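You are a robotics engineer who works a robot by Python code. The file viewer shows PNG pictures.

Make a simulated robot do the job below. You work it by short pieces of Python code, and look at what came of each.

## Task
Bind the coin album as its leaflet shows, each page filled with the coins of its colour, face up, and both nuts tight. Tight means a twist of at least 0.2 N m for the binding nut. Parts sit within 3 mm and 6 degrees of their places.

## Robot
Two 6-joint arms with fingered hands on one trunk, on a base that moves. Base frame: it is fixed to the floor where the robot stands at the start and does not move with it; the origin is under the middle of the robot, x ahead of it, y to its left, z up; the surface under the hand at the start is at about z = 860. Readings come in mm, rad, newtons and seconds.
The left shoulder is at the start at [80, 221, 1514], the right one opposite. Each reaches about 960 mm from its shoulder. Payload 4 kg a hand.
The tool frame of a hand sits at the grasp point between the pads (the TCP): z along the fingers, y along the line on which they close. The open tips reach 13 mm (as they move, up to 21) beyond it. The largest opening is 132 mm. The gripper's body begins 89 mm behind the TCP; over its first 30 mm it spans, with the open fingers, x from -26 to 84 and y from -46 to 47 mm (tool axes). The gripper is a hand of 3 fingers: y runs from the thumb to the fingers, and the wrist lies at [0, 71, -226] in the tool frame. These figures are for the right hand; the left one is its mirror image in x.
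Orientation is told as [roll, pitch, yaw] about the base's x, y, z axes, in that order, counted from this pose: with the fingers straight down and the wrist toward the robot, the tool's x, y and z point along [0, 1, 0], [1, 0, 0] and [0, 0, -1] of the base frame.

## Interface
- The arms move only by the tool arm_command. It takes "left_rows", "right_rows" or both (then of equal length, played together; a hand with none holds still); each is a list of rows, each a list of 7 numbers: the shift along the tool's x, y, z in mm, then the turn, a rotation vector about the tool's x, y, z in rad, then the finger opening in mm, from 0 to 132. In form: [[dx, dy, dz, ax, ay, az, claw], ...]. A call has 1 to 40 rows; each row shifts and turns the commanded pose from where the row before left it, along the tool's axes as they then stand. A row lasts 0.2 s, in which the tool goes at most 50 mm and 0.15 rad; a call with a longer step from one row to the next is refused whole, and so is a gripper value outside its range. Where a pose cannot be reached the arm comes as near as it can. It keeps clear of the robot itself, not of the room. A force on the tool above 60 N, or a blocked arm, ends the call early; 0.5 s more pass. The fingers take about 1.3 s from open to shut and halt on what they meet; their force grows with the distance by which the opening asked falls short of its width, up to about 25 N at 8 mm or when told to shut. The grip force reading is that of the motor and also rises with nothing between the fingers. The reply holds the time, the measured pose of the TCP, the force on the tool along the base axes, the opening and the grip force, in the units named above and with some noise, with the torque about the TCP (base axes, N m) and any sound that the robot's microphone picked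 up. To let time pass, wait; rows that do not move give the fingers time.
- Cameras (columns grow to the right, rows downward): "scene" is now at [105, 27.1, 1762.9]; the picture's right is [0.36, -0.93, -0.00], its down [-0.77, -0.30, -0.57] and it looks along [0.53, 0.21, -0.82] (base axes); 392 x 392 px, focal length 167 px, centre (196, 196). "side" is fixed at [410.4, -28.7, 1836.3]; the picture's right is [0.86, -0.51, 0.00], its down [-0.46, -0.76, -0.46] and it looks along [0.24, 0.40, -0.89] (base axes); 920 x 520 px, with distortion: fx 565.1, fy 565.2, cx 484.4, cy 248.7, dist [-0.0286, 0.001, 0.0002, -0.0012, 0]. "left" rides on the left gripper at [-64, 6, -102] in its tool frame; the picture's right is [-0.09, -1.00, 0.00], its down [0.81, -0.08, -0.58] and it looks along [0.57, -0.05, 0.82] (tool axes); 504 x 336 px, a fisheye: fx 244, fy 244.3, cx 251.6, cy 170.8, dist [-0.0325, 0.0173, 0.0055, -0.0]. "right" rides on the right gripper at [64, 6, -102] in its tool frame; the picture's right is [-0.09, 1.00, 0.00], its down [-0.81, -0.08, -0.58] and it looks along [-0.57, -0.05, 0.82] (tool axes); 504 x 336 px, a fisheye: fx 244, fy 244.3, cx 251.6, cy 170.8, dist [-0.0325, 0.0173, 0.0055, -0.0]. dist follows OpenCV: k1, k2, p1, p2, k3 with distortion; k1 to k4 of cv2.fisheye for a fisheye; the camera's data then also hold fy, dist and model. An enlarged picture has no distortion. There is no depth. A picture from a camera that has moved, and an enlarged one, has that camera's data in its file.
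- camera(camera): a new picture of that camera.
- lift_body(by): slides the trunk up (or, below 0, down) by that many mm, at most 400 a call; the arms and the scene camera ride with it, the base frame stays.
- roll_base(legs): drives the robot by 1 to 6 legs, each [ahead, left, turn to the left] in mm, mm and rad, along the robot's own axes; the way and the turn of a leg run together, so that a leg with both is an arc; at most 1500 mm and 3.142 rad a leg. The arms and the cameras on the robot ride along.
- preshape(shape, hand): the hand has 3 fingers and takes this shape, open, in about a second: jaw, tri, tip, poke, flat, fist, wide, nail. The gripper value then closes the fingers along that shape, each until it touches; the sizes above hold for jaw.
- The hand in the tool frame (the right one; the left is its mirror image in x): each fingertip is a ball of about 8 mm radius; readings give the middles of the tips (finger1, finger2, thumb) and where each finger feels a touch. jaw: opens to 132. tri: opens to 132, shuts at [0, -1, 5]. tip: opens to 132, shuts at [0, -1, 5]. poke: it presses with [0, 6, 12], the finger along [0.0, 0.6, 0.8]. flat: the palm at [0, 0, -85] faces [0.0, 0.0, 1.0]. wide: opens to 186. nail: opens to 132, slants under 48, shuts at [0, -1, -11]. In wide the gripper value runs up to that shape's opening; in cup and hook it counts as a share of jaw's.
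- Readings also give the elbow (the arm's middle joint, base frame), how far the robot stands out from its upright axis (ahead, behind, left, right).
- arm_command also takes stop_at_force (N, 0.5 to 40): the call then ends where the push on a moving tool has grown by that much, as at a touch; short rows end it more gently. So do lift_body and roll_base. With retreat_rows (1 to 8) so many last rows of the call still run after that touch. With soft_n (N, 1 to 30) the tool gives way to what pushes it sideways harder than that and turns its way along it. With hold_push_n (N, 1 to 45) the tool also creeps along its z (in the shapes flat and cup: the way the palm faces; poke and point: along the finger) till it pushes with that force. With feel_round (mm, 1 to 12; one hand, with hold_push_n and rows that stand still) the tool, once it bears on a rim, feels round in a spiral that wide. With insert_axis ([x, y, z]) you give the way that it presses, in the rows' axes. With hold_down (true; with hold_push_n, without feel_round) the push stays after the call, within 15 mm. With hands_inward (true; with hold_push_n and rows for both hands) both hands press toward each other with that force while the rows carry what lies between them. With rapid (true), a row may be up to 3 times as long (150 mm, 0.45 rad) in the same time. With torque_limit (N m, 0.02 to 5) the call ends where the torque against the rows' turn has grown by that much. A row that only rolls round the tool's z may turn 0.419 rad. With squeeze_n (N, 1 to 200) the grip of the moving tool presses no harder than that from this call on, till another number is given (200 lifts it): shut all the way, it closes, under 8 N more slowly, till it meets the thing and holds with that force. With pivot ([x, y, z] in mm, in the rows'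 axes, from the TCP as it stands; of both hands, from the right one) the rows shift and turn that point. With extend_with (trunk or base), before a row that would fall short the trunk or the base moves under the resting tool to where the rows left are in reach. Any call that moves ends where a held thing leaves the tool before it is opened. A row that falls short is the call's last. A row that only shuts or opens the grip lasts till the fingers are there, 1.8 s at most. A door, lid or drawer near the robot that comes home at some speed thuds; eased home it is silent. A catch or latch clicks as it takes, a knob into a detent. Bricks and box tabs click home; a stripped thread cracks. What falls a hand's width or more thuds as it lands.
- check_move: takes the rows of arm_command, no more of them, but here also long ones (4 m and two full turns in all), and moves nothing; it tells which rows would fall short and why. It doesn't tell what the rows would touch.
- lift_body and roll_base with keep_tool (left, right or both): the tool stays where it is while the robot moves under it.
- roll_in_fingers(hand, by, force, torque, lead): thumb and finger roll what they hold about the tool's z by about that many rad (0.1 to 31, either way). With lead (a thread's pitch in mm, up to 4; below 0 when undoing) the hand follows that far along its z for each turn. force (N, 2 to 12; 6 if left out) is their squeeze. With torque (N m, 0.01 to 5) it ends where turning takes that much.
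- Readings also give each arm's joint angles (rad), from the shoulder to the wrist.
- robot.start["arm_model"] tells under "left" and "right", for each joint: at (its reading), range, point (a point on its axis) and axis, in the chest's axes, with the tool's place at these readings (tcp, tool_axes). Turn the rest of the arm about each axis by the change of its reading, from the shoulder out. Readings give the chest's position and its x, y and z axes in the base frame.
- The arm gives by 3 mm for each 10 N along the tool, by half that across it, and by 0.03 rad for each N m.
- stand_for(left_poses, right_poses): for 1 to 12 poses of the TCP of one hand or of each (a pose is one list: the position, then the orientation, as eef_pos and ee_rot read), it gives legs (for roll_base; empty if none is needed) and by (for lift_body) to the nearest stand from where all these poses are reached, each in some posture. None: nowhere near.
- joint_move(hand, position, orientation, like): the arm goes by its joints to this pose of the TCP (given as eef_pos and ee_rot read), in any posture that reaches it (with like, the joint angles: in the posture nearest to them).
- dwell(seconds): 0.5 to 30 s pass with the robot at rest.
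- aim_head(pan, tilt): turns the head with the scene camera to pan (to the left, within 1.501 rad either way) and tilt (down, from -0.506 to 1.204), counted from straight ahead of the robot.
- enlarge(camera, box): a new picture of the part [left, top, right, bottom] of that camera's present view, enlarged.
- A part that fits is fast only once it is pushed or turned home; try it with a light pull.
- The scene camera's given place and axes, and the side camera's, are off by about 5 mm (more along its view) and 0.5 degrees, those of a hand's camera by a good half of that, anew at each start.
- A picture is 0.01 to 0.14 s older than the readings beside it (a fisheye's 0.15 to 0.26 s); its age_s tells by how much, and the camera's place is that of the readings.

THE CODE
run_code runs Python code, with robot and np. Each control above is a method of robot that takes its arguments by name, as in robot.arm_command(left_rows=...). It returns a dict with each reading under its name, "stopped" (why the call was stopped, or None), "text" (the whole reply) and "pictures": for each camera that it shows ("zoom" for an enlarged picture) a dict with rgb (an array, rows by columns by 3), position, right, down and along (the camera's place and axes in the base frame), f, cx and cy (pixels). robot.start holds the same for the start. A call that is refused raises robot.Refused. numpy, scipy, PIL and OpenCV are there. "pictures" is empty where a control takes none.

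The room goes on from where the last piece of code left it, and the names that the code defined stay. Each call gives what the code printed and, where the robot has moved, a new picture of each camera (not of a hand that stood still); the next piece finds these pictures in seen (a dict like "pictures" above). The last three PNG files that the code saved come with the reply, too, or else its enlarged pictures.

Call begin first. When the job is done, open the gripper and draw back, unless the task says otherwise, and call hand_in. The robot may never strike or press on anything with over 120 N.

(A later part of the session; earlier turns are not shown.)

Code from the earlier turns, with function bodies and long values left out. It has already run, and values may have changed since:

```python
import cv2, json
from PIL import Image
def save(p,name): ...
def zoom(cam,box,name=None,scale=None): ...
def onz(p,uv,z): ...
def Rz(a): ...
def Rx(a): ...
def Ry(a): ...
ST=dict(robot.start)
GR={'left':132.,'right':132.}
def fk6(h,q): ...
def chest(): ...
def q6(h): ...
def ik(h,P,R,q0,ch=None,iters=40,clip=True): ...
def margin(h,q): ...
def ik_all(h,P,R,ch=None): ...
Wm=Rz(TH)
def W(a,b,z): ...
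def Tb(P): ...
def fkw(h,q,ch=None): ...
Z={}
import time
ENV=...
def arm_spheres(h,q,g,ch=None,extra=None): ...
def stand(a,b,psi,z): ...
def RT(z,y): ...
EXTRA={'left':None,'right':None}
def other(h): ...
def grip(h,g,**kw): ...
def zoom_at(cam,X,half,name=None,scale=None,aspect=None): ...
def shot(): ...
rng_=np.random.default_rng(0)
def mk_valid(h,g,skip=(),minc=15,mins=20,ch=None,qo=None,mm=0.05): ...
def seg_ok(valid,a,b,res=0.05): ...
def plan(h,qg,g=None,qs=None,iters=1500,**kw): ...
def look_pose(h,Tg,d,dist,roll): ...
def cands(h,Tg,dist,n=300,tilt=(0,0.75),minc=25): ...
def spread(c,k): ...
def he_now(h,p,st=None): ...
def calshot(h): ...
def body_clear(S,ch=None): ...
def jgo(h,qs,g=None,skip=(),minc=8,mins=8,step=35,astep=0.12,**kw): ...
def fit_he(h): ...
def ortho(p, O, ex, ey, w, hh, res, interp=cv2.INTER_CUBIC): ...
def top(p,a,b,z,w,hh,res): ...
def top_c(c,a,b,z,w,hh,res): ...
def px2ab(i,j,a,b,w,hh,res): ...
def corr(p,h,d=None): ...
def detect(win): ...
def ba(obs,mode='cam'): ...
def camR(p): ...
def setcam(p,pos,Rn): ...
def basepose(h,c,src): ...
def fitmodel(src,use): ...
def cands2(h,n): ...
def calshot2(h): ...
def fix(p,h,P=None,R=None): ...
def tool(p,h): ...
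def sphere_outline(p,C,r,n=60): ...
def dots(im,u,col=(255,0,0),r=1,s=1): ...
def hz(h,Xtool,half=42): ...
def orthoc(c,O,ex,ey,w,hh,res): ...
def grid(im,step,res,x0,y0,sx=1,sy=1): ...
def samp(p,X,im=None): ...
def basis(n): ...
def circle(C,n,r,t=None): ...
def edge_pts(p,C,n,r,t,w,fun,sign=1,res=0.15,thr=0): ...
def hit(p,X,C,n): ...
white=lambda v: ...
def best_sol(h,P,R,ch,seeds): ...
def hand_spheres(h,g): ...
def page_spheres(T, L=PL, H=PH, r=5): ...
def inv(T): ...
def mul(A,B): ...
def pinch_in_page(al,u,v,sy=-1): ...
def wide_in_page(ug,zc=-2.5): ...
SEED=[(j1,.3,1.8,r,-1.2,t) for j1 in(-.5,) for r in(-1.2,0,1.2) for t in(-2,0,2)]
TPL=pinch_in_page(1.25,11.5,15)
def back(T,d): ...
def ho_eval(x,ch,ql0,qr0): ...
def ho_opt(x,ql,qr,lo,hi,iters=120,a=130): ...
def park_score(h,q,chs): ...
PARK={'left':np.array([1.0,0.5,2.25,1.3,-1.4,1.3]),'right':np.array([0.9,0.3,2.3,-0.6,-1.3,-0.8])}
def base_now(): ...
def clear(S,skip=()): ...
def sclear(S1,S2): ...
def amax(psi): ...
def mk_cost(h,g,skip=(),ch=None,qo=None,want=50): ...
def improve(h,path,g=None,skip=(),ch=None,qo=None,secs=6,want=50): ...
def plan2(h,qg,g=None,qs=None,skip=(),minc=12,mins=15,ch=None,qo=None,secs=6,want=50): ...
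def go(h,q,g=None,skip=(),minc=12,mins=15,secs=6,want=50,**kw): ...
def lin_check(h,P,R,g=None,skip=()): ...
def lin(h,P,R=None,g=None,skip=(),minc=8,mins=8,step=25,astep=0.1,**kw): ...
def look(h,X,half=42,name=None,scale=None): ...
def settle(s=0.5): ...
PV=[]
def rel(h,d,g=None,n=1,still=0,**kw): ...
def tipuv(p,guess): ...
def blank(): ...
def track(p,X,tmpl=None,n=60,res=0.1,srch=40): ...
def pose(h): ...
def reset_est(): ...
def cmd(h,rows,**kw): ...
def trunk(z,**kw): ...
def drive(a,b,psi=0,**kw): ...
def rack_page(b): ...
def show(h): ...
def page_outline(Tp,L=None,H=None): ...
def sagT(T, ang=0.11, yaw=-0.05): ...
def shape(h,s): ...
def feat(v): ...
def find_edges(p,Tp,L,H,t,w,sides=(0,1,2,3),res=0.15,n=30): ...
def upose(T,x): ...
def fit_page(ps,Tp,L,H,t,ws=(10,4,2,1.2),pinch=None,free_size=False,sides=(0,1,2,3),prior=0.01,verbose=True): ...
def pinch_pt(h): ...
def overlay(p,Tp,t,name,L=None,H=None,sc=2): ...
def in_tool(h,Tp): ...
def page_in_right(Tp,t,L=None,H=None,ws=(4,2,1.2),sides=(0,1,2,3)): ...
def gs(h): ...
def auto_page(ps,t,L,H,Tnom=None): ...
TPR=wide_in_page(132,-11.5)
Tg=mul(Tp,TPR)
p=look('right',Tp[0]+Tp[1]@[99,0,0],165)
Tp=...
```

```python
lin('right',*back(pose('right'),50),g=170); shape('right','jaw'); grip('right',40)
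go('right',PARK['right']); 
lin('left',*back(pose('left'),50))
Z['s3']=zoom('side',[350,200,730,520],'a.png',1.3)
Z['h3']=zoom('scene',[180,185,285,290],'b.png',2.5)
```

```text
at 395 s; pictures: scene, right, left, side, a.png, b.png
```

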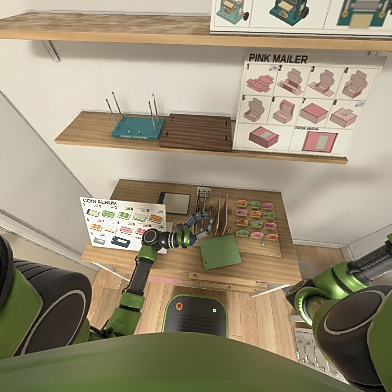

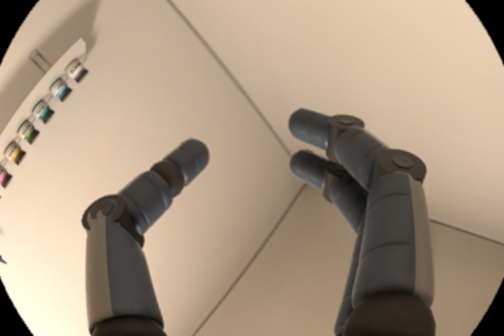

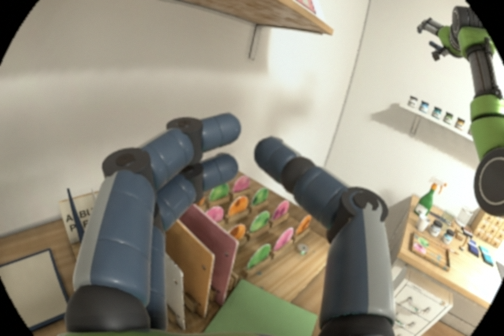

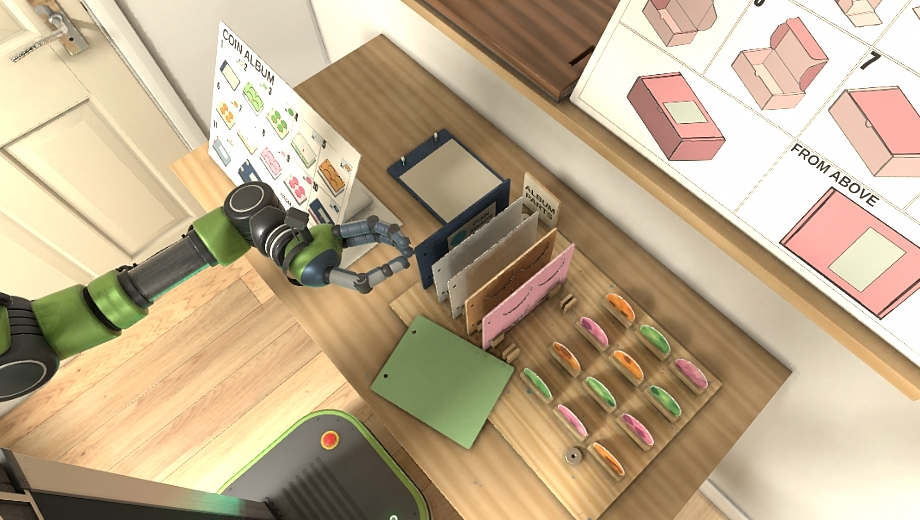

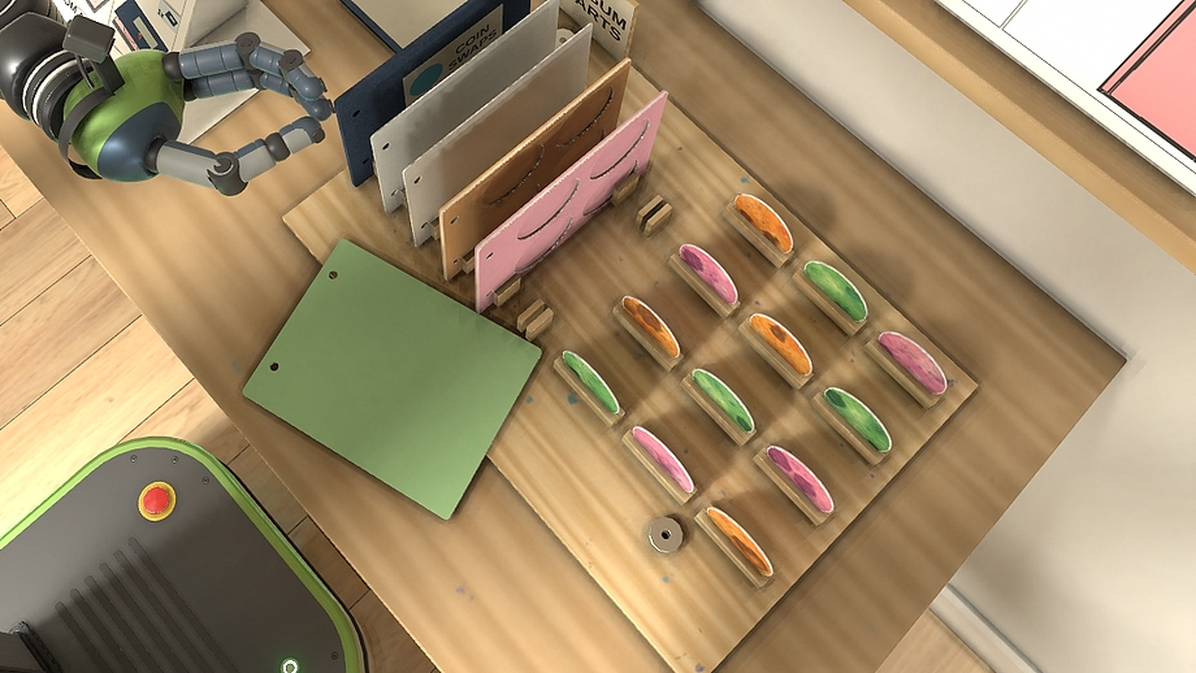

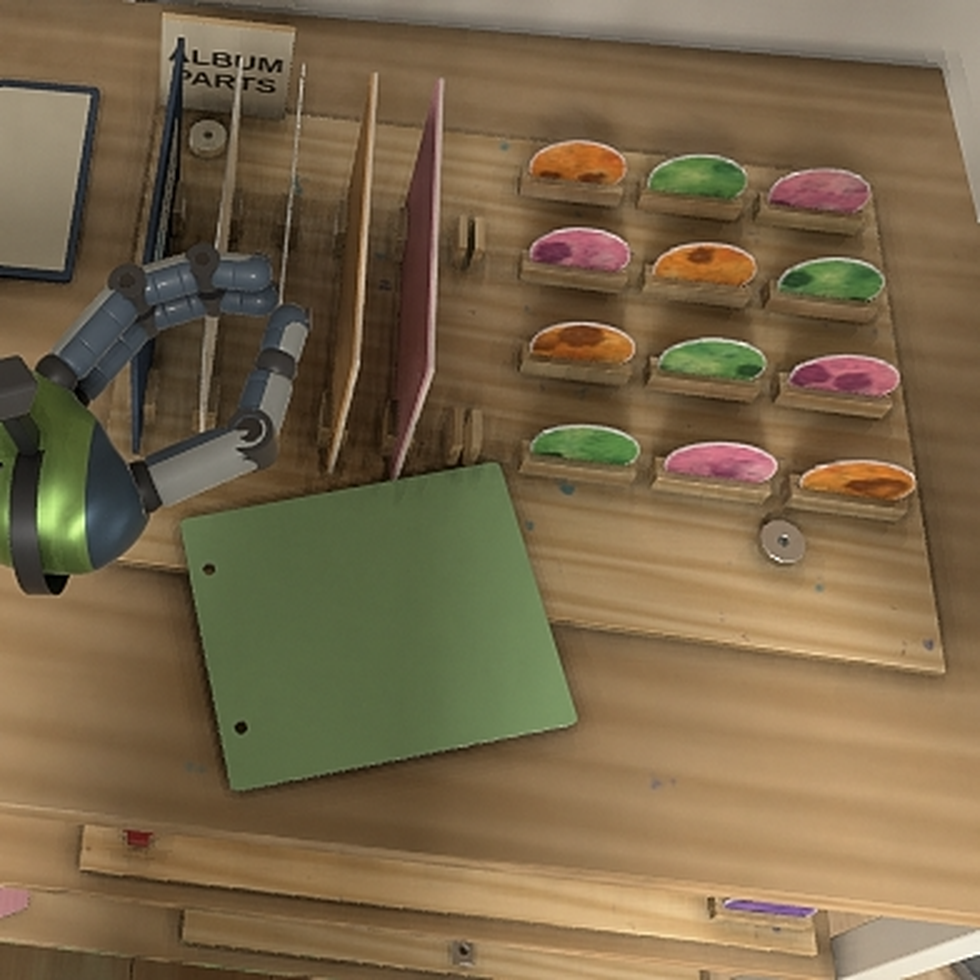

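```python
v=PV[2][2]; im=cv2.resize(PV[0][2]['rgb'],None,fx=2.4,fy=2.4,interpolation=cv2.INTER_CUBIC); Image.fromarray(im).save('a.png')
print(Tb(onz(PV[0][2],[[375,106],[478,110]],861)),Tb(onz(Z['s2'],np.array([[313,636],[128,499]])/1.3,861)))
print('green corners',Tb(onz(Z['s3'],np.array([[242,394],[449,522],[544,347],[343,236]])/1.3,866)))
print('table edge',Tb(onz(Z['s3'],np.array([[100,275],[240,432],[440,670]])/1.3,858.5)))
def pinch2(u,v,zdir,sy):
    z=np.array([*zdir,0.]);z/=np.linalg.norm(z); y=np.array([0,0,sy*1.]); return (np.array([u,v,0])-z*4.5,np.stack([np.cross(y,z),y,z],1))
for h in('right','left'):
  for yaw in(10,17,24,31):
    for zt in(1250,1320,1400):
        ch=stand(114,210,0,zt); o=[]
        for tilt,z in((3,935),(22,882),(22,897)):
            y_,t_=np.radians([yaw,tilt]); R=RT([np.cos(y_)*np.cos(t_),np.sin(y_)*np.cos(t_),-np.sin(t_)],[0,0,1]); P=W(745,409,z)-R[:,2]*4.5
            q=best_sol(h,P,R,ch,[(0,0.2,2,0,-1,0)])
            o.append(None if q is None else (round(margin(h,q),2),round(q[4],1),clear(arm_spheres(h,q,8,ch),('album','table')),clear(arm_spheres(h,q,8,ch)[-21:])[0]))
        print(h,yaw,zt,str(o).replace('np.float64',''))
```

```text
[[669.107 395.669 861.   ]
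 [482.841 396.705 861.   ]] [[671.312 399.441 861.   ]
 [661.131 482.87  861.   ]]
green corners [[416.738 185.558 866.   ]
 [470.58   -6.256 866.   ]
 [624.06   39.937 866.   ]
 [567.84  232.665 866.   ]]
table edge [[392.954 355.423 858.5  ]
 [396.22  164.679 858.5  ]
 [393.882 -77.407 858.5  ]]
right 10 1250 [(0.69, (-1.3), (-38.5, 'strut'), -38.5), (0.44, (-1.6), (-40.2, 'strut'), -40.2), (0.4, (-1.6), (-40.2, 'strut'), -40.2)]
right 10 1320 [(0.85, (-1.2), (-38.5, 'strut'), -38.5), (0.61, (-1.4), (-40.2, 'strut'), -40.2), (0.57, (-1.4), (-40.2, 'strut'), -40.2)]
right 10 1400 [(1.01, (-1.0), (-38.5, 'strut'), -38.5), (0.84, (-1.2), (-40.2, 'strut'), -40.2), (0.79, (-1.2), (-40.2, 'strut'), -40.2)]
right 17 1250 [(0.73, (-1.3), (-23.2, 'strut'), -23.2), (0.45, (-1.6), (-26.1, 'strut'), -26.1), (0.42, (-1.6), (-26.1, 'strut'), -26.1)]
right 17 1320 [(0.91, (-1.1), (-23.2, 'strut'), -23.2), (0.63, (-1.4), (-26.1, 'strut'), -26.1), (0.59, (-1.4), (-26.1, 'strut'), -26.1)]
right 17 1400 [(1.05, (-0.9), (-23.2, 'strut'), -23.2), (0.86, (-1.1), (-26.1, 'strut'), -26.1), (0.81, (-1.2), (-26.1, 'strut'), -26.1)]
right 24 1250 [(0.77, (-1.2), (-7.4, 'strut'), -7.4), (0.47, (-1.5), (-11.4, 'strut'), -11.4), (0.43, (-1.6), (-11.4, 'strut'), -11.4)]
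right 24 1320 [(0.96, (-1.1), (-7.4, 'strut'), -7.4), (0.65, (-1.4), (-11.4, 'strut'), -11.4), (0.61, (-1.4), (-11.4, 'strut'), -11.4)]
right 24 1400 [(1.11, (-0.8), (-7.4, 'strut'), -7.4), (0.88, (-1.1), (-11.4, 'strut'), -11.4), (0.83, (-1.2), (-11.4, 'strut'), -11.4)]
right 31 1250 [(0.8, (-1.2), (-13.5, 'rack'), -13.5), (0.48, (-1.5), (-16.4, 'rack'), -16.4), (0.44, (-1.6), (-13.7, 'rack'), -13.7)]
right 31 1320 [(0.98, (-1.0), (-13.6, 'rack'), -13.6), (0.66, (-1.3), (-16.3, 'rack'), -16.3), (0.62, (-1.4), (-13.5, 'rack'), -13.5)]
right 31 1400 [(1.16, (-0.8), (-13.8, 'rack'), -13.8), (0.89, (-1.1), (-16.1, 'rack'), -16.1), (0.84, (-1.2), (-13.3, 'rack'), -13.3)]
left 10 1250 [(0.41, (-1.3), (-23.0, 'leaflet'), -23.0), (0.33, (-1.7), (-44.1, 'leaflet'), -44.1), (0.28, (-1.7), (-36.7, 'leaflet'), -36.7)]
left 10 1320 [(0.56, (-1.1), (-23.0, 'leaflet'), -23.0), (0.53, (-1.5), (-44.4, 'leaflet'), -44.4), (0.49, (-1.5), (-37.1, 'leaflet'), -37.1)]
left 10 1400 [(0.78, (-0.9), (-23.0, 'leaflet'), -23.0), (0.76, (-1.2), (-44.8, 'leaflet'), -44.8), (0.72, (-1.3), (-37.4, 'leaflet'), -37.4)]
left 17 1250 [(0.45, (-1.4), (-6.3, 'leaflet'), -6.3), (0.3, (-1.7), (-28.9, 'leaflet'), -28.9), (0.26, (-1.7), (-27.2, 'leaflet'), -27.2)]
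left 17 1320 [(0.6, (-1.2), (-6.2, 'leaflet'), -6.2), (0.5, (-1.5), (-28.8, 'leaflet'), -28.8), (0.46, (-1.5), (-27.2, 'leaflet'), -27.2)]
left 17 1400 [(0.81, (-1.0), (-6.0, 'leaflet'), -6.0), (0.73, (-1.3), (-28.6, 'leaflet'), -28.6), (0.69, (-1.3), (-27.2, 'leaflet'), -27.2)]
left 24 1250 [(0.49, (-1.5), (13.3, 'leaflet'), 13.3), (0.27, (-1.7), (-7.4, 'leaflet'), -7.4), (0.23, (-1.8), (-7.3, 'leaflet'), -7.3)]
left 24 1320 [(0.64, (-1.3), (13.7, 'leaflet'), 13.7), (0.47, (-1.5), (-7.1, 'leaflet'), -7.1), (0.43, (-1.6), (-7.2, 'leaflet'), -7.2)]
left 24 1400 [(0.85, (-1.1), (14.4, 'leaflet'), 14.4), (0.69, (-1.3), (-6.8, 'leaflet'), -6.8), (0.65, (-1.4), (-6.9, 'leaflet'), -6.9)]
left 31 1250 [(0.48, (-1.5), (-3.2, 'rack'), -3.2), (0.24, (-1.8), (-16.8, 'rack'), -16.8), (0.2, (-1.8), (-16.1, 'rack'), -16.1)]
left 31 1320 [(0.65, (-1.4), (-1.4, 'rack'), -1.4), (0.43, (-1.6), (-16.0, 'rack'), -16.0), (0.39, (-1.6), (-15.5, 'rack'), -15.5)]
left 31 1400 [(0.83, (-1.2), (0.9, 'rack'), 0.9), (0.64, (-1.4), (-15.1, 'rack'), -15.1), (0.6, (-1.4), (-14.7, 'rack'), -14.7)]
at 395 s; pictures: a.png
```

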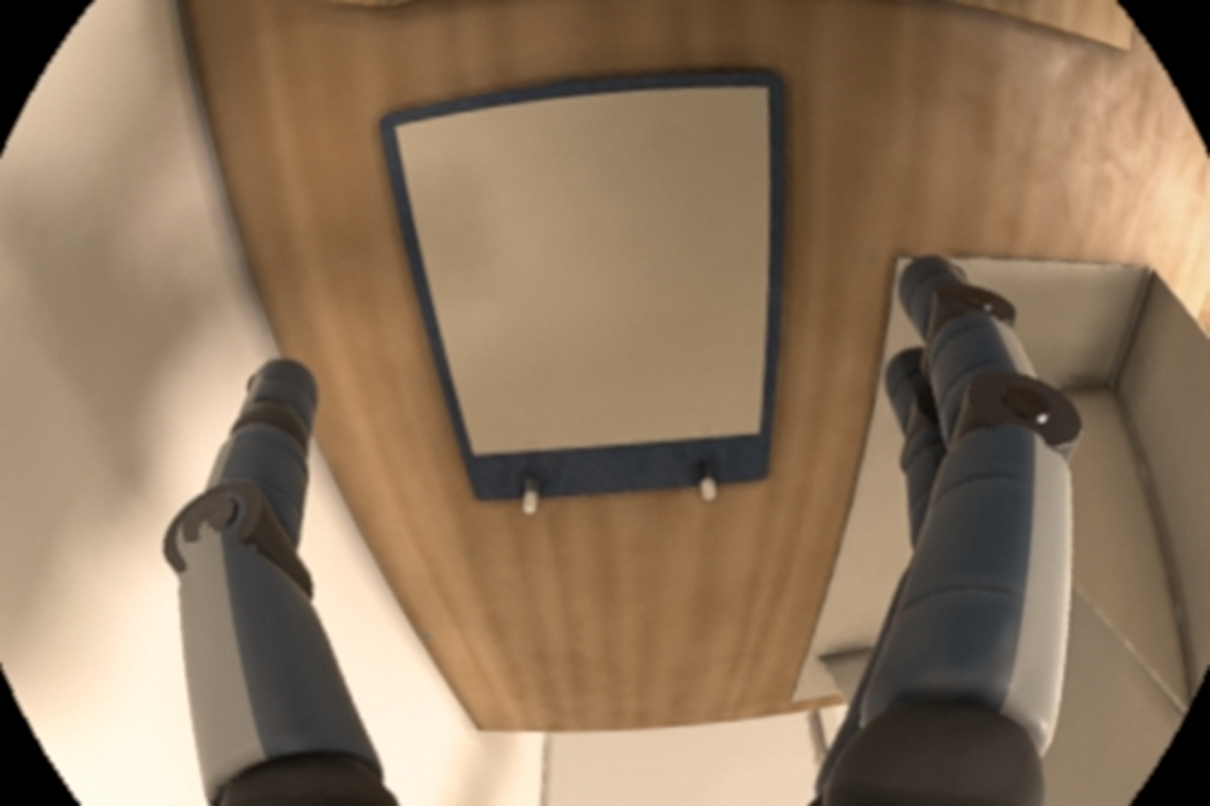

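```python
ENV['strut']=([500,478,860],[662,740,1060]); ENV['leafbase']=([478,395,850],[672,825,863]); ENV['rack']=([597,94,860],[812,262,1035]); ENV['table']=([393,-310,0],[990,880,858.5])
S=arm_spheres('left',q6('left'),GR['left']); pts=fkw('left',q6('left'))[2]
p=zoom_at('side',pts[4],200); im=p['rgb'].copy(); im=cv2.resize(im,None,fx=1.4,fy=1.4)
for s_ in S[-22:-3]: dots(im,sphere_outline(p,s_[:3],s_[3],50),(255,255,0),1,1.4)
Image.fromarray(im).save('a.png')
p=zoom_at('scene',pts[4],50); im=cv2.resize(p['rgb'],None,fx=2.4,fy=2.4)
for s_ in S[-22:-3]: dots(im,sphere_outline(p,s_[:3],s_[3],50),(255,255,0),1,2.4)
Image.fromarray(im).save('b.png'); print(fk6('left',q6('left'))[3][4])
```

```text
[0.006 0.189 0.982]
at 395 s; pictures: a.png, b.png
```

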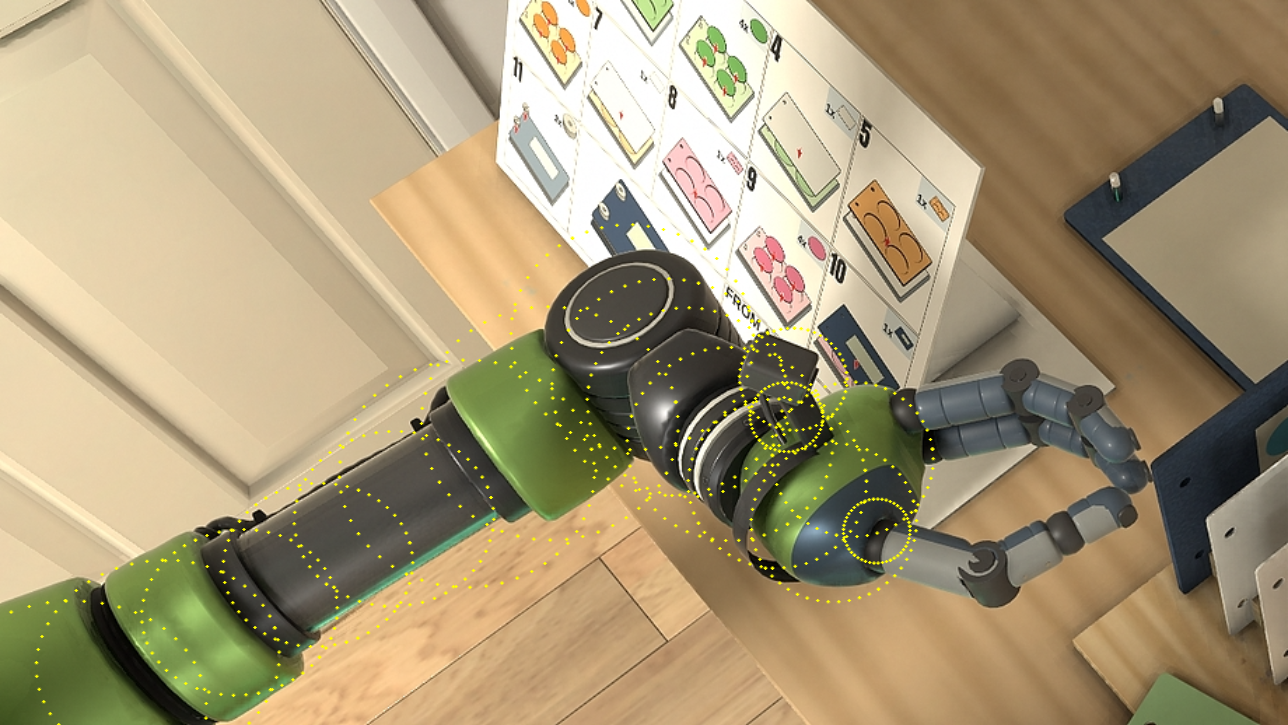

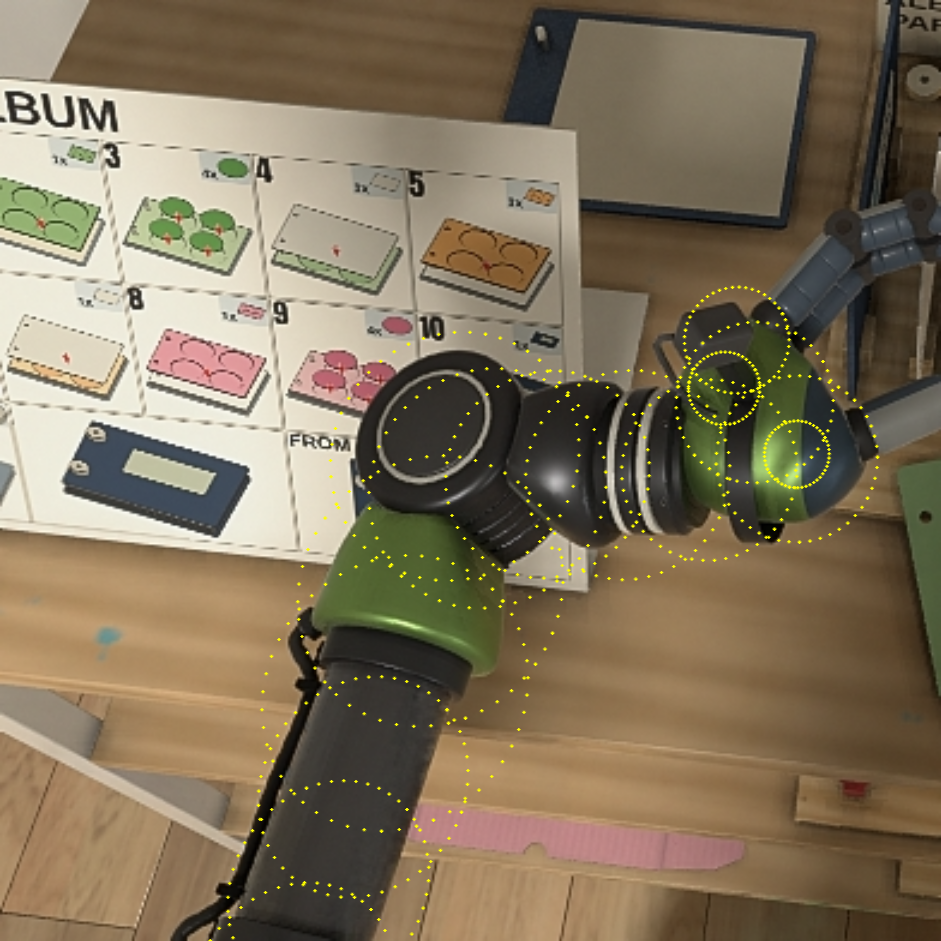

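```python
_hand0=hand_spheres
_hs2={}
def hand_spheres(h,g):
    key=(h,round(g))
    if key not in _hs2:
        S=_hand0(h,g).copy(); S[-8:-3,3]=[30,30,32,34,34]; S[-3,3]=19; _hs2[key]=S
    return _hs2[key]
def arm_spheres(h,q,g,ch=None,extra=None):
    cp,cR=ch or chest(); p,r,pts,axs=fk6(h,q); P=cp+cR@p;R=cR@r;pts=cp+pts@cR.T; axs=axs@cR.T
    H=hand_spheres(h,g)
    if extra is not None: H=np.vstack([H,extra])
    w=pts[4]; el=pts[2]; sh=pts[1]; f=-axs[3] if np.dot(axs[3],w-el)>0 else axs[3]
    L=[[*(w+axs[4]*t),38] for t in(-19,19)]+[[*(w+f*t),rr] for t,rr in((48,43),(85,34),(115,32),(145,32),(175,36),(205,42),(240,44),(275,48))]
    L+=[[*(el+axs[2]*t),56] for t in(-20,20)]+[[*(el+(sh-el)*t),55] for t in(.25,.5,.75)]
    return np.vstack([np.c_[P+H[:,:3]@R.T,H[:,3]],np.array(L)])
def hand_dir(yaw,tilt):
    y_,t_=np.radians([yaw,tilt]); return RT([np.cos(y_)*np.cos(t_),np.sin(y_)*np.cos(t_),-np.sin(t_)],[0,0,1])
for h in('right','left'):
  for pb in(409,385,360):
    for yaw in(5,10,15,20,25):
        ch=stand(114,210,0,1350); o=[]
        for tilt,z in((3,935),(20,885),(20,900)):
            R=hand_dir(yaw,tilt); P=W(745,pb,z)-R[:,2]*4.5
            q=best_sol(h,P,R,ch,[(0,0.2,2,0,-1,0)])
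            o.append(clear(arm_spheres(h,q,8,ch),('album','table','leafbase')))
        if min(o)[0]>0: print(h,pb,yaw,o)
```

```text
right 409 25 [(20.7, 'rack'), (13.1, 'leaflet'), (14.2, 'leaflet')]
right 385 15 [(25.5, 'leaflet'), (7.9, 'leaflet'), (10.4, 'leaflet')]
right 385 20 [(23.9, 'rack'), (9.7, 'rack'), (11.6, 'rack')]
right 360 5 [(16.6, 'leaflet'), (2.4, 'leaflet'), (5.9, 'leaflet')]
right 360 10 [(32.0, 'leaflet'), (16.8, 'leaflet'), (19.3, 'leaflet')]
right 360 15 [(22.9, 'rack'), (4.7, 'rack'), (7.0, 'rack')]
left 409 25 [(17.2, 'rack'), (9.4, 'leaflet'), (9.4, 'leaflet')]
left 385 15 [(7.4, 'rack'), (1.9, 'leaflet'), (3.3, 'leaflet')]
at 395 s; pictures: none, as the robot has not moved
```

```python
TPR=pinch2(112,-65,(-np.sin(0.445),np.cos(0.445)),1)
for al in(0.0,0.25):
  for sy in(-1,1):
    for zt in(1350,1450,1540):
        ch=stand(114,210,0,zt); o=[]
        for b in(98,258):
          for dz in(0,50):
            T=mul(rack_page(b),pinch_in_page(al,112,65,sy)); q=best_sol('left',T[0]+[0,0,dz],T[1],ch,SEED)
            o.append(None if q is None else (round(margin('left',q),2),clear(arm_spheres('left',q,14,ch),('rack',)),q.round(1).tolist() if dz==0 else ''))
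        if any(o): print(al,sy,zt,o)
def ho_eval(x,ch,ql0,qr0):
    Rp=Wm@Rz(x[3])@Rx(x[4])@Ry(x[5])@np.stack([[1,0,0],[0,0,1],[0,-1,0]],1); Tp=(W(*x[:3])-Rp@[99,0,0],Rp)
    ql,e1=ik('left',*mul(Tp,TPL),ql0,ch,iters=20)
    if e1>2e-3: return None
    qr,e2=ik('right',*mul(Tp,TPR),qr0,ch,iters=20)
    if e2>2e-3: return None
    ql2,e1=ik('left',*back(mul(Tp,TPL),50),ql,ch,iters=10); qr2,e2=ik('right',*back(mul(Tp,TPR),60),qr,ch,iters=10)
    if max(e1,e2)>2e-3: return None
    m=min(margin('left',ql),margin('left',ql2),margin('right',qr),margin('right',qr2),-ql[4]-0.2,-ql2[4]-0.2,-qr[4]-0.2,-qr2[4]-0.2)
    Sl=arm_spheres('left',ql,4,ch,page_spheres(inv(TPL))); Sl2=arm_spheres('left',ql2,14,ch); Sr=arm_spheres('right',qr,20,ch); Sr2=arm_spheres('right',qr2,20,ch)
    c=min(clear(S)[0] for S in(Sl,Sl2,Sr,Sr2)); bc=min(body_clear(S,ch) for S in(Sl,Sl2,Sr,Sr2))
    return min(m,c/100,bc/60),m,c,bc,ql,qr,Tp
TPL=pinch_in_page(0.25,112,65,-1)
t0=time.time(); found=[]
while time.time()-t0<50:
    zt=rng_.choice([1400,1470,1540])
    lo=np.array([400,0,1000,-3.2,-0.5,-3.2,zt]);hi=np.array([720,380,1400,3.2,0.5,3.2,zt])
    x=rng_.uniform(lo,hi); Rp=Rz(x[3])@Rx(x[4])@Ry(x[5])
    if (Rp@[0,0,1])[1]<0.5: continue
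    o=ho_opt(x,(.3,0,2,1.5,-1.4,rng_.choice([-2,0,2])),(.3,0,2,1.5,-1.4,rng_.choice([-2,0,2])),lo,hi,100,a=114)
    if o: found.append(o)
found.sort(key=lambda f:-f[0][0]); print(len(found))
for r,x in found[:15]: print(np.round(r[:4],2),r[4].round(1),r[5].round(1),x.round(2),'n',Tb(r[6][1][:,2]).round(2),'v',Tb(r[6][1][:,1]).round(2))
```

```text
0.0 -1 1350 [(0.26, (48.9, 'shelf'), [-0.5, 0.7, 1.4, 0.6, -1.7, 2.2]), (0.18, (8.6, 'shelf'), ''), (0.04, (15.2, 'leaflet'), [-0.2, 0.6, 1.6, 0.8, -2.0, 2.1]), None]
0.0 -1 1450 [(0.45, (46.8, 'shelf'), [-0.5, 0.6, 1.3, 0.6, -1.6, 2.1]), (0.35, (10.6, 'shelf'), ''), (0.22, (36.9, 'leaflet'), [-0.2, 0.5, 1.5, 0.7, -1.8, 2.0]), (0.13, (8.4, 'shelf'), '')]
0.0 -1 1540 [(0.65, (44.6, 'shelf'), [-0.5, 0.6, 1.0, 0.6, -1.4, 2.0]), (0.53, (12.6, 'shelf'), ''), (0.4, (38.8, 'shelf'), [-0.2, 0.5, 1.3, 0.7, -1.6, 1.8]), (0.3, (8.5, 'shelf'), '')]
0.0 1 1540 [None, (0.07, (4.6, 'shelf'), ''), (0.11, (36.4, 'shelf'), [-0.4, 0.6, 1.1, -0.7, -1.9, -1.3]), (0.0, (4.2, 'shelf'), '')]
0.25 -1 1350 [(0.36, (82.3, 'coins'), [-0.5, 0.6, 1.6, 0.5, -1.6, 2.1]), (0.27, (57.9, 'shelf'), ''), (0.16, (34.1, 'leaflet'), [-0.2, 0.5, 1.8, 0.7, -1.8, 2.0]), (0.07, (42.2, 'leaflet'), '')]
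0.25 -1 1450 [(0.57, (82.3, 'coins'), [-0.5, 0.5, 1.5, 0.5, -1.4, 2.0]), (0.46, (59.7, 'shelf'), ''), (0.36, (47.5, 'leaflet'), [-0.2, 0.3, 1.7, 0.6, -1.6, 1.8]), (0.26, (56.9, 'shelf'), '')]
0.25 -1 1540 [(0.78, (82.3, 'coins'), [-0.5, 0.4, 1.3, 0.5, -1.2, 1.9]), (0.66, (61.7, 'shelf'), ''), (0.55, (57.2, 'leaflet'), [-0.2, 0.3, 1.5, 0.6, -1.5, 1.7]), (0.44, (59.5, 'shelf'), '')]
0.25 1 1450 [None, None, (0.03, (83.5, 'shelf'), [-0.5, 0.5, 1.5, -0.8, -2.0, -1.4]), None]
0.25 1 1540 [(0.19, (80.4, 'coins'), [-0.7, 0.7, 0.8, -0.7, -1.8, -0.9]), (0.08, (62.6, 'shelf'), ''), (0.2, (80.7, 'shelf'), [-0.5, 0.4, 1.3, -0.7, -1.8, -1.2]), (0.1, (61.7, 'shelf'), '')]
22
[  0.36   0.36  67.7  192.29] [ 0.5  0.2  2.   1.6 -1.6 -1.9] [-0.1  0.5  2.1  1.8 -1.6  1.6] [ 608.3   337.13 1382.85    1.21    0.47    2.29 1470.  ] n [ 0.83 -0.32 -0.45] v [-0.01  0.81 -0.59]
[  0.34   0.34  37.8  185.5 ] [ 0.2  0.4  1.8  1.5 -1.5 -2. ] [ 0.2  0.4  2.2  1.9 -1.6  1.5] [ 642.47  224.93 1366.98    1.05    0.5     2.2  1470.  ] n [ 0.76 -0.44 -0.48] v [ 0.16  0.84 -0.51]
[  0.31   0.31  95.   139.95] [ 0.6 -0.1  2.2  1.6 -1.6 -1.9] [-0.1  0.3  2.2  1.9 -1.6  1.6] [ 536.48  339.74 1346.1     1.33    0.5     2.27 1470.  ] n [ 0.85 -0.21 -0.48] v [-0.12  0.81 -0.57]
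[  0.26   0.26  39.   195.63] [ 0.1  0.5  2.3  1.8 -1.7  1.9] [ 0.2  0.3  1.8  1.5 -1.7 -2. ] [ 586.26  194.28 1400.     -0.91   -0.5    -0.76 1540.  ] n [-0.69 -0.54  0.48] v [-0.14  0.76  0.64]
[  0.25   0.25  55.6  191.03] [ 0.1  0.4  2.2  1.9 -1.7  1.8] [ 0.2  0.3  1.9  1.5 -1.7 -2. ] [ 580.1   180.24 1400.     -1.01   -0.5    -0.82 1540.  ] n [-0.74 -0.46  0.48] v [-0.11  0.79  0.6 ]
[  0.25   0.25  28.6  102.64] [ 0.1  0.4  1.8  1.4 -1.7 -2.2] [ 0.2 -0.1  2.3  2.1 -1.6  0.9] [ 588.29  197.48 1381.5     1.04    0.43    1.87 1540.  ] n [ 0.78 -0.46 -0.42] v [ 0.37  0.89 -0.27]
[ 0.24  0.24 93.4  77.11] [ 0.5  0.4  2.1  1.7 -1.7 -2.5] [-0.2 -0.1  2.3  1.8 -1.6  0.3] [ 510.47  334.28 1359.95    1.17   -0.19    1.6  1470.  ] n [ 0.91 -0.38  0.19] v [ 0.39  0.92 -0.02]
[  0.23   0.23  28.8  156.96] [ 0.1  0.2  2.2  1.6 -1.7  1.6] [ 0.1  0.5  1.1  1.5 -1.7 -2.5] [ 635.87  210.54 1294.93   -0.75   -0.47   -0.78 1540.  ] n [-0.61 -0.66  0.45] v [-0.3   0.71  0.64]
[  0.23   0.23 134.6   80.41] [-0.1 -0.1  2.3  1.7 -1.6 -0.1] [ 0.5  0.6  2.3  1.6 -1.7 -2.7] [ 524.88  100.88 1358.15   -0.98    0.5    -1.88 1470.  ] n [-0.73 -0.49 -0.48] v [-0.4   0.87 -0.27]
[  0.23   0.23  46.4  164.56] [-0.1  0.4  2.2  1.9 -1.7  1.2] [ 0.4  0.4  2.   1.5 -1.7 -2.2] [ 575.36  109.25 1294.45   -1.28   -0.14   -1.23 1400.  ] n [-0.95 -0.29  0.14] v [-0.23  0.92  0.33]
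[  0.23   0.23 117.3   64.95] [ 0.7  0.3  2.2  1.9 -1.7 -2.8] [-0.3 -0.2  2.3  1.7 -1.6 -0.2] [ 455.67  371.16 1338.88    1.12   -0.47    1.43 1470.  ] n [ 0.8  -0.39  0.45] v [0.37 0.92 0.12]
[ 0.22  0.22 24.3  71.22] [ 0.3  0.4  1.6  1.5 -1.7 -2.6] [-0.  -0.2  2.1  1.9 -1.6  0.4] [ 592.13  284.05 1312.79    1.06    0.18    1.8  1540.  ] n [ 0.86 -0.48 -0.18] v [ 0.44  0.87 -0.22]
[ 0.19  0.22 19.3  54.1 ] [ 0.1  0.5  1.4  1.5 -1.7 -2.7] [ 0.2 -0.3  2.3  1.8 -1.6  0.4] [ 600.44  198.81 1255.82    0.83    0.15    1.82 1470.  ] n [ 0.73 -0.67 -0.15] v [ 0.63  0.74 -0.24]
[ 0.19  0.19 84.   82.68] [ 0.3  0.6  2.4  2.3 -1.8  2.2] [-0.  -0.2  2.4  1.3 -1.3 -1.8] [ 468.93  284.38 1361.12   -1.1    -0.5    -0.67 1470.  ] n [-0.78 -0.4   0.48] v [0.05 0.72 0.69]
[ 0.19  0.22 18.7  48.82] [-0.   0.6  1.2  1.3 -1.8 -2.7] [ 0.2 -0.3  2.1  2.  -1.5  0.3] [ 630.85  161.53 1215.58    0.79    0.4     1.74 1470.  ] n [ 0.65 -0.65 -0.39] v [ 0.65  0.75 -0.15]
at 395 s; pictures: none, as the robot has not moved
```

```python
def ho_search(secs,zts=(1400,1470,1540),a=114,nz=1.6,zmax=1300):
    t0=time.time(); found=[]
    while time.time()-t0<secs:
        zt=rng_.choice(zts)
        lo=np.array([400,0,1000,-3.2,-nz,-3.2,zt]);hi=np.array([720,380,zmax,3.2,nz,3.2,zt])
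        x=rng_.uniform(lo,hi); Rp=Wm.T@Wm@Rz(x[3])@Rx(x[4])@Ry(x[5])@np.stack([[1,0,0],[0,0,1],[0,-1,0]],1)
        if (Rp@TPL[1][:,2])[1]>-0.4 or (Rp@TPR[1][:,2])[1]<0.4: continue
        o=ho_opt(x,(.2,0,2,rng_.choice([0,1.5]),-1.4,rng_.choice([-2,0,2])),(.2,0,2,rng_.choice([0,1.5]),-1.4,rng_.choice([-2,0,2])),lo,hi,100,a=a)
        if o: found.append(o)
    found.sort(key=lambda f:-f[0][0])
    for r,x in found[:4]: print(np.round(r[:4],2),r[4].round(1),r[5].round(1),x.round(2),'n',Tb(r[6][1][:,2]).round(2),'v',Tb(r[6][1][:,1]).round(2))
    return found
FO={}
for key in((0.35,112,64,1),(1.25,11.5,15,-1),(1.25,11.5,15,1),(0.6,112,60,-1)):
    TPL=pinch_in_page(*key); print(key); FO[key]=ho_search(20)
```

```text
(0.35, 112, 64, 1)
[  0.5    0.5   53.8  127.87] [ 0.2 -0.   2.1  2.3 -1.4  2. ] [ 0.1  0.1  1.9  2.2 -1.4  2. ] [ 593.45  231.07 1284.45    0.07    1.56   -2.77 1470.  ] n [ 0.   -0.01 -1.  ] v [-0.43  0.9  -0.01]
[  0.48   0.48  50.   148.65] [ 0.4  0.1  2.1  2.3 -1.4  2.3] [-0.   0.1  2.   2.2 -1.1  2. ] [ 589.91  299.81 1270.66    0.33    1.59    3.2  1400.  ] n [-0.01  0.02 -1.  ] v [-0.38  0.93  0.02]
[  0.43   0.43  45.9  103.5 ] [-0.2 -0.   2.1  2.3 -0.9  1.8] [ 0.4  0.4  1.9  2.2 -1.5  2.5] [ 606.69   95.77 1283.84   -0.55    1.34   -2.14 1400.  ] n [-0.12 -0.2  -0.97] v [-0.44  0.89 -0.13]
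[ 0.33  0.33 33.7  22.67] [ 0.4 -0.5  1.7  2.4 -1.5  2.2] [ 0.1 -0.3  2.1  1.5 -1.3  2.6] [ 475.11  256.02 1151.76   -1.07    0.65   -1.71 1540.  ] n [-0.7  -0.38 -0.6 ] v [-0.4   0.91 -0.11]
(1.25, 11.5, 15, -1)
[  0.44   0.44  45.1  108.34] [-0.3  0.1  2.   1.8 -1.5  1.2] [ 0.7 -0.1  1.9  1.7 -1.4 -1.9] [ 591.22    0.   1204.91   -1.25   -0.6    -0.17 1400.  ] n [-0.78 -0.26  0.56] v [0.47 0.34 0.81]
[ 0.43  0.43 44.   61.29] [ 0.2 -0.2  2.1  2.  -1.5  1.6] [ 0.2 -0.3  2.   1.2 -1.4 -1.3] [ 613.86  195.93 1156.64   -0.38   -1.21    0.53 1470.  ] n [-0.13 -0.33  0.94] v [0.77 0.56 0.3 ]
[ 0.42  0.42 57.7  62.23] [ 0.4 -0.1  2.1  1.9 -1.5  2. ] [-0.  -0.2  2.1  1.1 -1.4 -0.9] [ 615.52  260.75 1162.38    0.38   -1.21    1.28 1470.  ] n [ 0.13 -0.33  0.94] v [0.79 0.6  0.1 ]
[ 0.42  0.42 44.5  73.7 ] [ 0.4 -0.1  2.1  1.7 -1.5  2. ] [-0.1 -0.1  1.7  1.3 -1.3 -1.1] [ 641.04  285.5  1163.83    0.45   -1.01    1.28 1540.  ] n [ 0.23 -0.48  0.85] v [0.76 0.64 0.15]
(1.25, 11.5, 15, 1)
[ 0.46  0.46 47.8  50.79] [-0.2 -0.1  2.   0.4 -1.4 -1.4] [ 0.6 -0.3  1.5  1.4 -1.3 -1.9] [ 600.45   75.61 1095.59   -0.79   -1.08    0.38 1540.  ] n [-0.33 -0.33  0.88] v [0.84 0.32 0.44]
[ 0.37  0.37 41.4  81.45] [ 0.2  0.   2.2  2.4 -1.4  2.3] [ 0.1  0.2  2.   2.4 -1.5  2.6] [ 440.88  188.69 1293.89   -0.39    1.48   -1.77 1400.  ] n [-0.04 -0.09 -1.  ] v [-0.83  0.55 -0.02]
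[ 0.32  0.32 32.9  85.06] [ 0.1 -0.1  2.2  0.7 -1.6 -1.2] [ 0.3 -0.2  2.   1.  -1.4 -1.4] [ 643.8   173.41 1156.44   -1.09   -1.29   -0.18 1470.  ] n [-0.25 -0.13  0.96] v [0.75 0.6  0.28]
[ 0.31  0.31 62.   78.18] [ 0.3  0.   2.1  2.4 -1.6  2.4] [-0.   0.1  1.9  2.4 -1.6  2.3] [ 438.11  243.94 1300.      1.6     1.6     2.52 1470.  ] n [-0.03 -0.   -1.  ] v [-0.83  0.56  0.02]
(0.6, 112, 60, -1)
[  0.4    0.4   46.8  171.21] [ 0.5  0.5  2.1  1.9 -1.6  2.4] [-0.2  0.3  1.8  1.4 -1.5 -1.3] [ 602.04  380.   1300.     -0.24   -0.93   -0.01 1400.  ] n [-0.14 -0.58  0.8 ] v [0.18 0.78 0.6 ]
[  0.32   0.32  32.6  166.94] [ 0.5  0.3  2.   1.7 -1.6  2.3] [-0.2  0.2  1.5  1.5 -1.6 -1.4] [ 614.03  368.53 1298.91    0.35   -0.94    0.61 1540.  ] n [ 0.2  -0.55  0.81] v [0.31 0.82 0.48]
[  0.31   0.31  40.3  137.96] [ 0.1  0.1  2.2  1.4 -1.6 -1.6] [ 0.2  0.5  2.2  2.1 -1.7  2.1] [ 549.77  194.16 1300.      0.99    0.72    2.63 1400.  ] n [ 0.63 -0.41 -0.66] v [-0.22  0.72 -0.66]
[ 0.28  0.28 52.2  77.64] [ 0.  -0.2  2.2  1.5 -1.6 -1.4] [ 0.2  0.4  2.2  1.9 -1.7  2.6] [ 516.47  176.01 1300.      0.29    0.94   -2.88 1470.  ] n [ 0.17 -0.57 -0.81] v [-0.47  0.67 -0.57]
at 395 s; pictures: none, as the robot has not moved
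```

```python
for key in((1.25,11.5,15,-1),(0.8,16,61,-1)):
    TPL=pinch_in_page(*key); print(key); out=[]
    for zt in(1400,1470):
      for nzl in(-0.6,-1.0,-1.5):
        lo=np.array([400,0,1000,-3.2,nzl,-3.2,zt]);hi=np.array([720,380,1260,3.2,1.6,3.2,zt]); best=None
        for x0 in([591,0,1205,-1.25,-0.6,-0.17],[614,196,1156,-0.38,max(nzl,-1.21),0.53],[600,300,1250,-0.24,max(nzl,-0.93),0.2]):
            o=ho_opt(np.array([*x0,zt]),(.1,0,2,1.9,-1.5,1.6),(.3,-.1,2,1.4,-1.4,-1.5),lo,hi,250,a=114)
            if o and (best is None or o[0][0]>best[0][0]): best=o
        if best:
            r,x=best; out.append(best); print(np.round(r[:4],2),r[4].round(1),r[5].round(1),x.round(2),'n',Tb(r[6][1][:,2]).round(2),'v',Tb(r[6][1][:,1]).round(2))
    FO[key]=out
```

```text
(1.25, 11.5, 15, -1)
[  0.44   0.44  44.6  107.87] [-0.3  0.1  2.   1.8 -1.5  1.2] [ 0.7 -0.1  1.9  1.7 -1.4 -1.9] [ 591.      0.   1205.     -1.25   -0.6    -0.17 1400.  ] n [-0.78 -0.26  0.56] v [0.47 0.34 0.81]
[  0.44   0.44  44.6  107.87] [-0.3  0.1  2.   1.8 -1.5  1.2] [ 0.7 -0.1  1.9  1.7 -1.4 -1.9] [ 591.      0.   1205.     -1.25   -0.6    -0.17 1400.  ] n [-0.78 -0.26  0.56] v [0.47 0.34 0.81]
[  0.5    0.5   49.5  131.95] [-0.3  0.2  2.   1.8 -1.4  1.3] [ 0.6 -0.1  1.8  1.7 -1.4 -1.8] [ 638.8     2.67 1216.43   -1.15   -0.67   -0.07 1400.  ] n [-0.72 -0.32  0.62] v [0.54 0.31 0.78]
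[  0.46   0.46  54.2  132.35] [-0.3  0.1  2.   1.8 -1.5  1.1] [ 0.6 -0.1  1.7  1.7 -1.4 -2. ] [ 623.93    8.84 1260.     -1.17   -0.59   -0.13 1470.  ] n [-0.76 -0.32  0.56] v [0.46 0.34 0.82]
[ 0.52  0.52 53.5  85.95] [-0.1  0.2  1.9  1.7 -1.4  1.8] [ 0.4 -0.2  1.8  1.5 -1.3 -1.4] [ 681.02   79.75 1176.79   -0.44   -0.96    0.68 1470.  ] n [-0.25 -0.52  0.82] v [0.84 0.31 0.45]
[  0.48   0.48  48.5  103.5 ] [-0.3  0.2  2.   1.8 -1.5  1.3] [ 0.6 -0.2  1.8  1.6 -1.4 -1.8] [ 623.04    0.78 1250.89   -1.15   -0.74   -0.01 1470.  ] n [-0.67 -0.3   0.67] v [0.61 0.29 0.74]
(0.8, 16, 61, -1)
[  0.36   0.36  45.2  170.74] [-0.1  0.4  2.1  1.8 -1.6  1.7] [ 0.5  0.1  1.8  1.7 -1.5 -1.8] [ 623.45   41.4  1260.     -1.08   -0.59   -0.33 1400.  ] n [-0.74 -0.39  0.55] v [0.31 0.53 0.79]
[  0.4    0.4   40.2  164.16] [ 0.6  0.5  2.2  1.9 -1.6  2.5] [-0.2  0.2  1.8  1.4 -1.5 -1. ] [ 653.99  365.09 1260.      0.11   -1.      0.55 1400.  ] n [ 0.06 -0.54  0.84] v [0.44 0.77 0.46]
[  0.4   0.4  41.1 158.6] [ 0.5  0.4  2.1  1.9 -1.6  2.4] [-0.1  0.2  1.9  1.4 -1.5 -1.1] [ 660.82  303.48 1246.05   -0.05   -1.04    0.49 1400.  ] n [-0.02 -0.51  0.86] v [0.51 0.73 0.45]
[  0.33   0.33  33.6  153.94] [-0.2  0.3  2.1  1.7 -1.6  1.4] [ 0.5  0.2  1.5  1.7 -1.6 -2.2] [ 647.2    34.92 1260.     -1.06   -0.52   -0.37 1470.  ] n [-0.76 -0.42  0.49] v [0.22 0.54 0.81]
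[  0.38   0.38  45.6  139.04] [ 0.4  0.3  2.2  1.8 -1.6  2.4] [-0.   0.1  1.8  1.4 -1.5 -1.2] [ 645.36  276.5  1260.      0.06   -1.      0.63 1470.  ] n [ 0.03 -0.54  0.84] v [0.55 0.71 0.44]
[  0.38   0.38  38.   169.64] [ 0.3  0.3  2.   1.9 -1.6  2.1] [ 0.1  0.1  1.7  1.4 -1.5 -1.4] [ 680.97  225.69 1244.52   -0.32   -1.02    0.29 1470.  ] n [-0.16 -0.49  0.85] v [0.53 0.69 0.5 ]
at 395 s; pictures: none, as the robot has not moved
```

```python
HOS=FO[(1.25,11.5,15,-1)][2]; HOC=FO[(0.8,16,61,-1)][2]
drive(-90,210); trunk(1400)
grip('left',0)
Rd=RT([0.25,0,-1],[-1,0,0])
for Rd in (RT([0.3,-0.1,-1],[-1,0.3,0]),RT([0.3,-0.1,-1],[0,1,0])):
    for P in(W(480,140,930),W(410,140,870)):
        print([(q.round(1),round(margin('left',q),2)) for q in ik_all('left',P,Rd)[:2]])
print(q6('left'))
```

```text
base (array([ -85.953,  208.734, 1538.707]), np.float64(0.0013098424542141718)) [-130.5, 183.7, 0.227] None
trunk [-127.6  184.9 1401.9] None
[(array([-0.6,  0.2,  1.8, -0.3, -1. , -2.8]), 0.23), (array([-0.6,  0.2,  1.8,  2.8,  1. ,  0.4]), 0.04)]
[(array([-0.7,  0. ,  1.8, -0.5, -0.9, -2.6]), 0.41), (array([-0.7,  0. ,  1.8,  2.7,  0.9,  0.6]), 0.18)]
[(array([-0.4,  0.3,  1.7,  0.6, -1.4,  1.9]), 0.65), (array([-0.4,  0.3,  1.7, -2.5,  1.4, -1.2]), 0.33)]
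[(array([-0.5,  0.1,  1.7,  0.6, -1.2,  1.9]), 0.79), (array([-0.5,  0.1,  1.7, -2.5,  1.2, -1.2]), 0.31)]
[-0.093 -0.337  1.916  1.761 -1.45  -0.028]
at 401 s; pictures: scene, right, left, side
```

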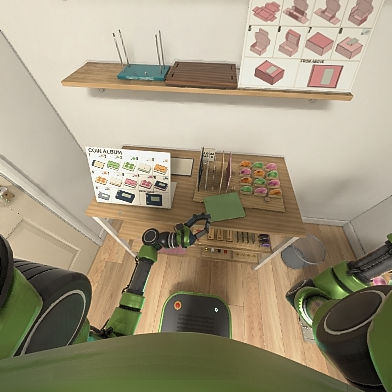

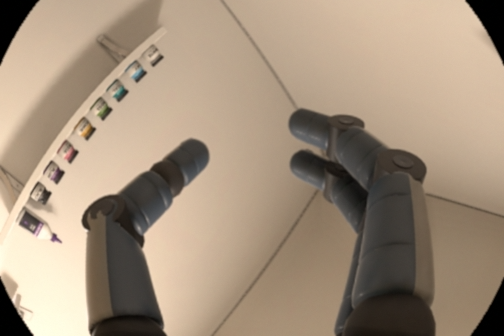

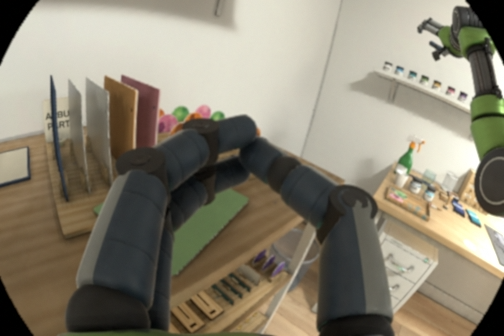

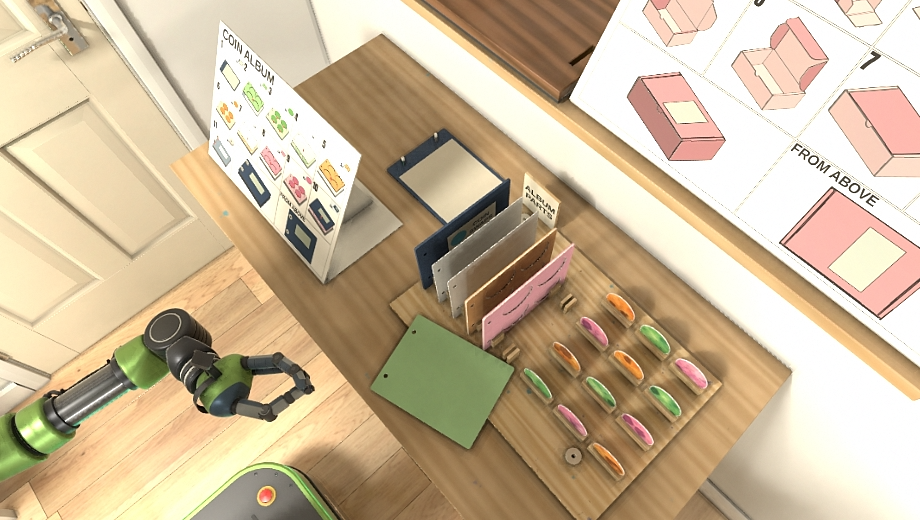

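```python
grip('left',4)
Rd=RT([0,0,-1],[0,1,0])
q=best_sol('left',W(450,290,930),Rd,chest(),[(-.4,.3,1.7,.6,-1.4,1.9)]); print(q.round(2)); go('left',q); settle()
VG=[look('left',W(520,120,865),150)]
lin('left',W(450,290,882),Rd,skip=('table',))
r=rel('left',[0,0,-20],n=20,stop_at_force=2); settle(); print(Tb(pose('left')[0])); gs('left')
r=cmd('left',[[0,0,0,0,0,0,4]]*6,hold_push_n=5); print(Tb(pose('left')[0]),r.get('left_mean force'))
for i in range(4):
    r=rel('left',W(-3,0,0),n=3,hold_push_n=5); print(Tb(pose('left')[0]),Tb(r['left_contact_force']))
rel('left',[0,0,40],n=3); save(VG[0],'a.png')
```

```text
[-0.15  0.26  1.73  0.71 -1.8   1.96]
path clearances [91, 60, 49]
STOPPED stopped in row 11 (left hand): the force on the tool changed by as much as was asked; the commanded pose now lies on the row's line, as far along as the tool got
[450.459 291.117 874.7  ]
w 4.9 g 0.0 tips [[-11.8, 9.7, 4.9], [11.6, 10.0, 4.8], [0.7, -10.9, 3.1]] touch None F [-0.3, -0.5, 0.0]
[451.327 289.992 875.   ] [-0.35, -0.62, 4.91]
[449.29  291.388 874.5  ] [1.694 0.223 6.   ]
[446.209 291.384 873.8  ] [1.986 0.155 4.6  ]
[443.511 291.702 874.6  ] [2.969 0.851 5.7  ]
[439.517 292.629 873.8  ] [ 2.615 -1.12   5.1  ]
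at 418 s; pictures: scene, left, side, a.png
```

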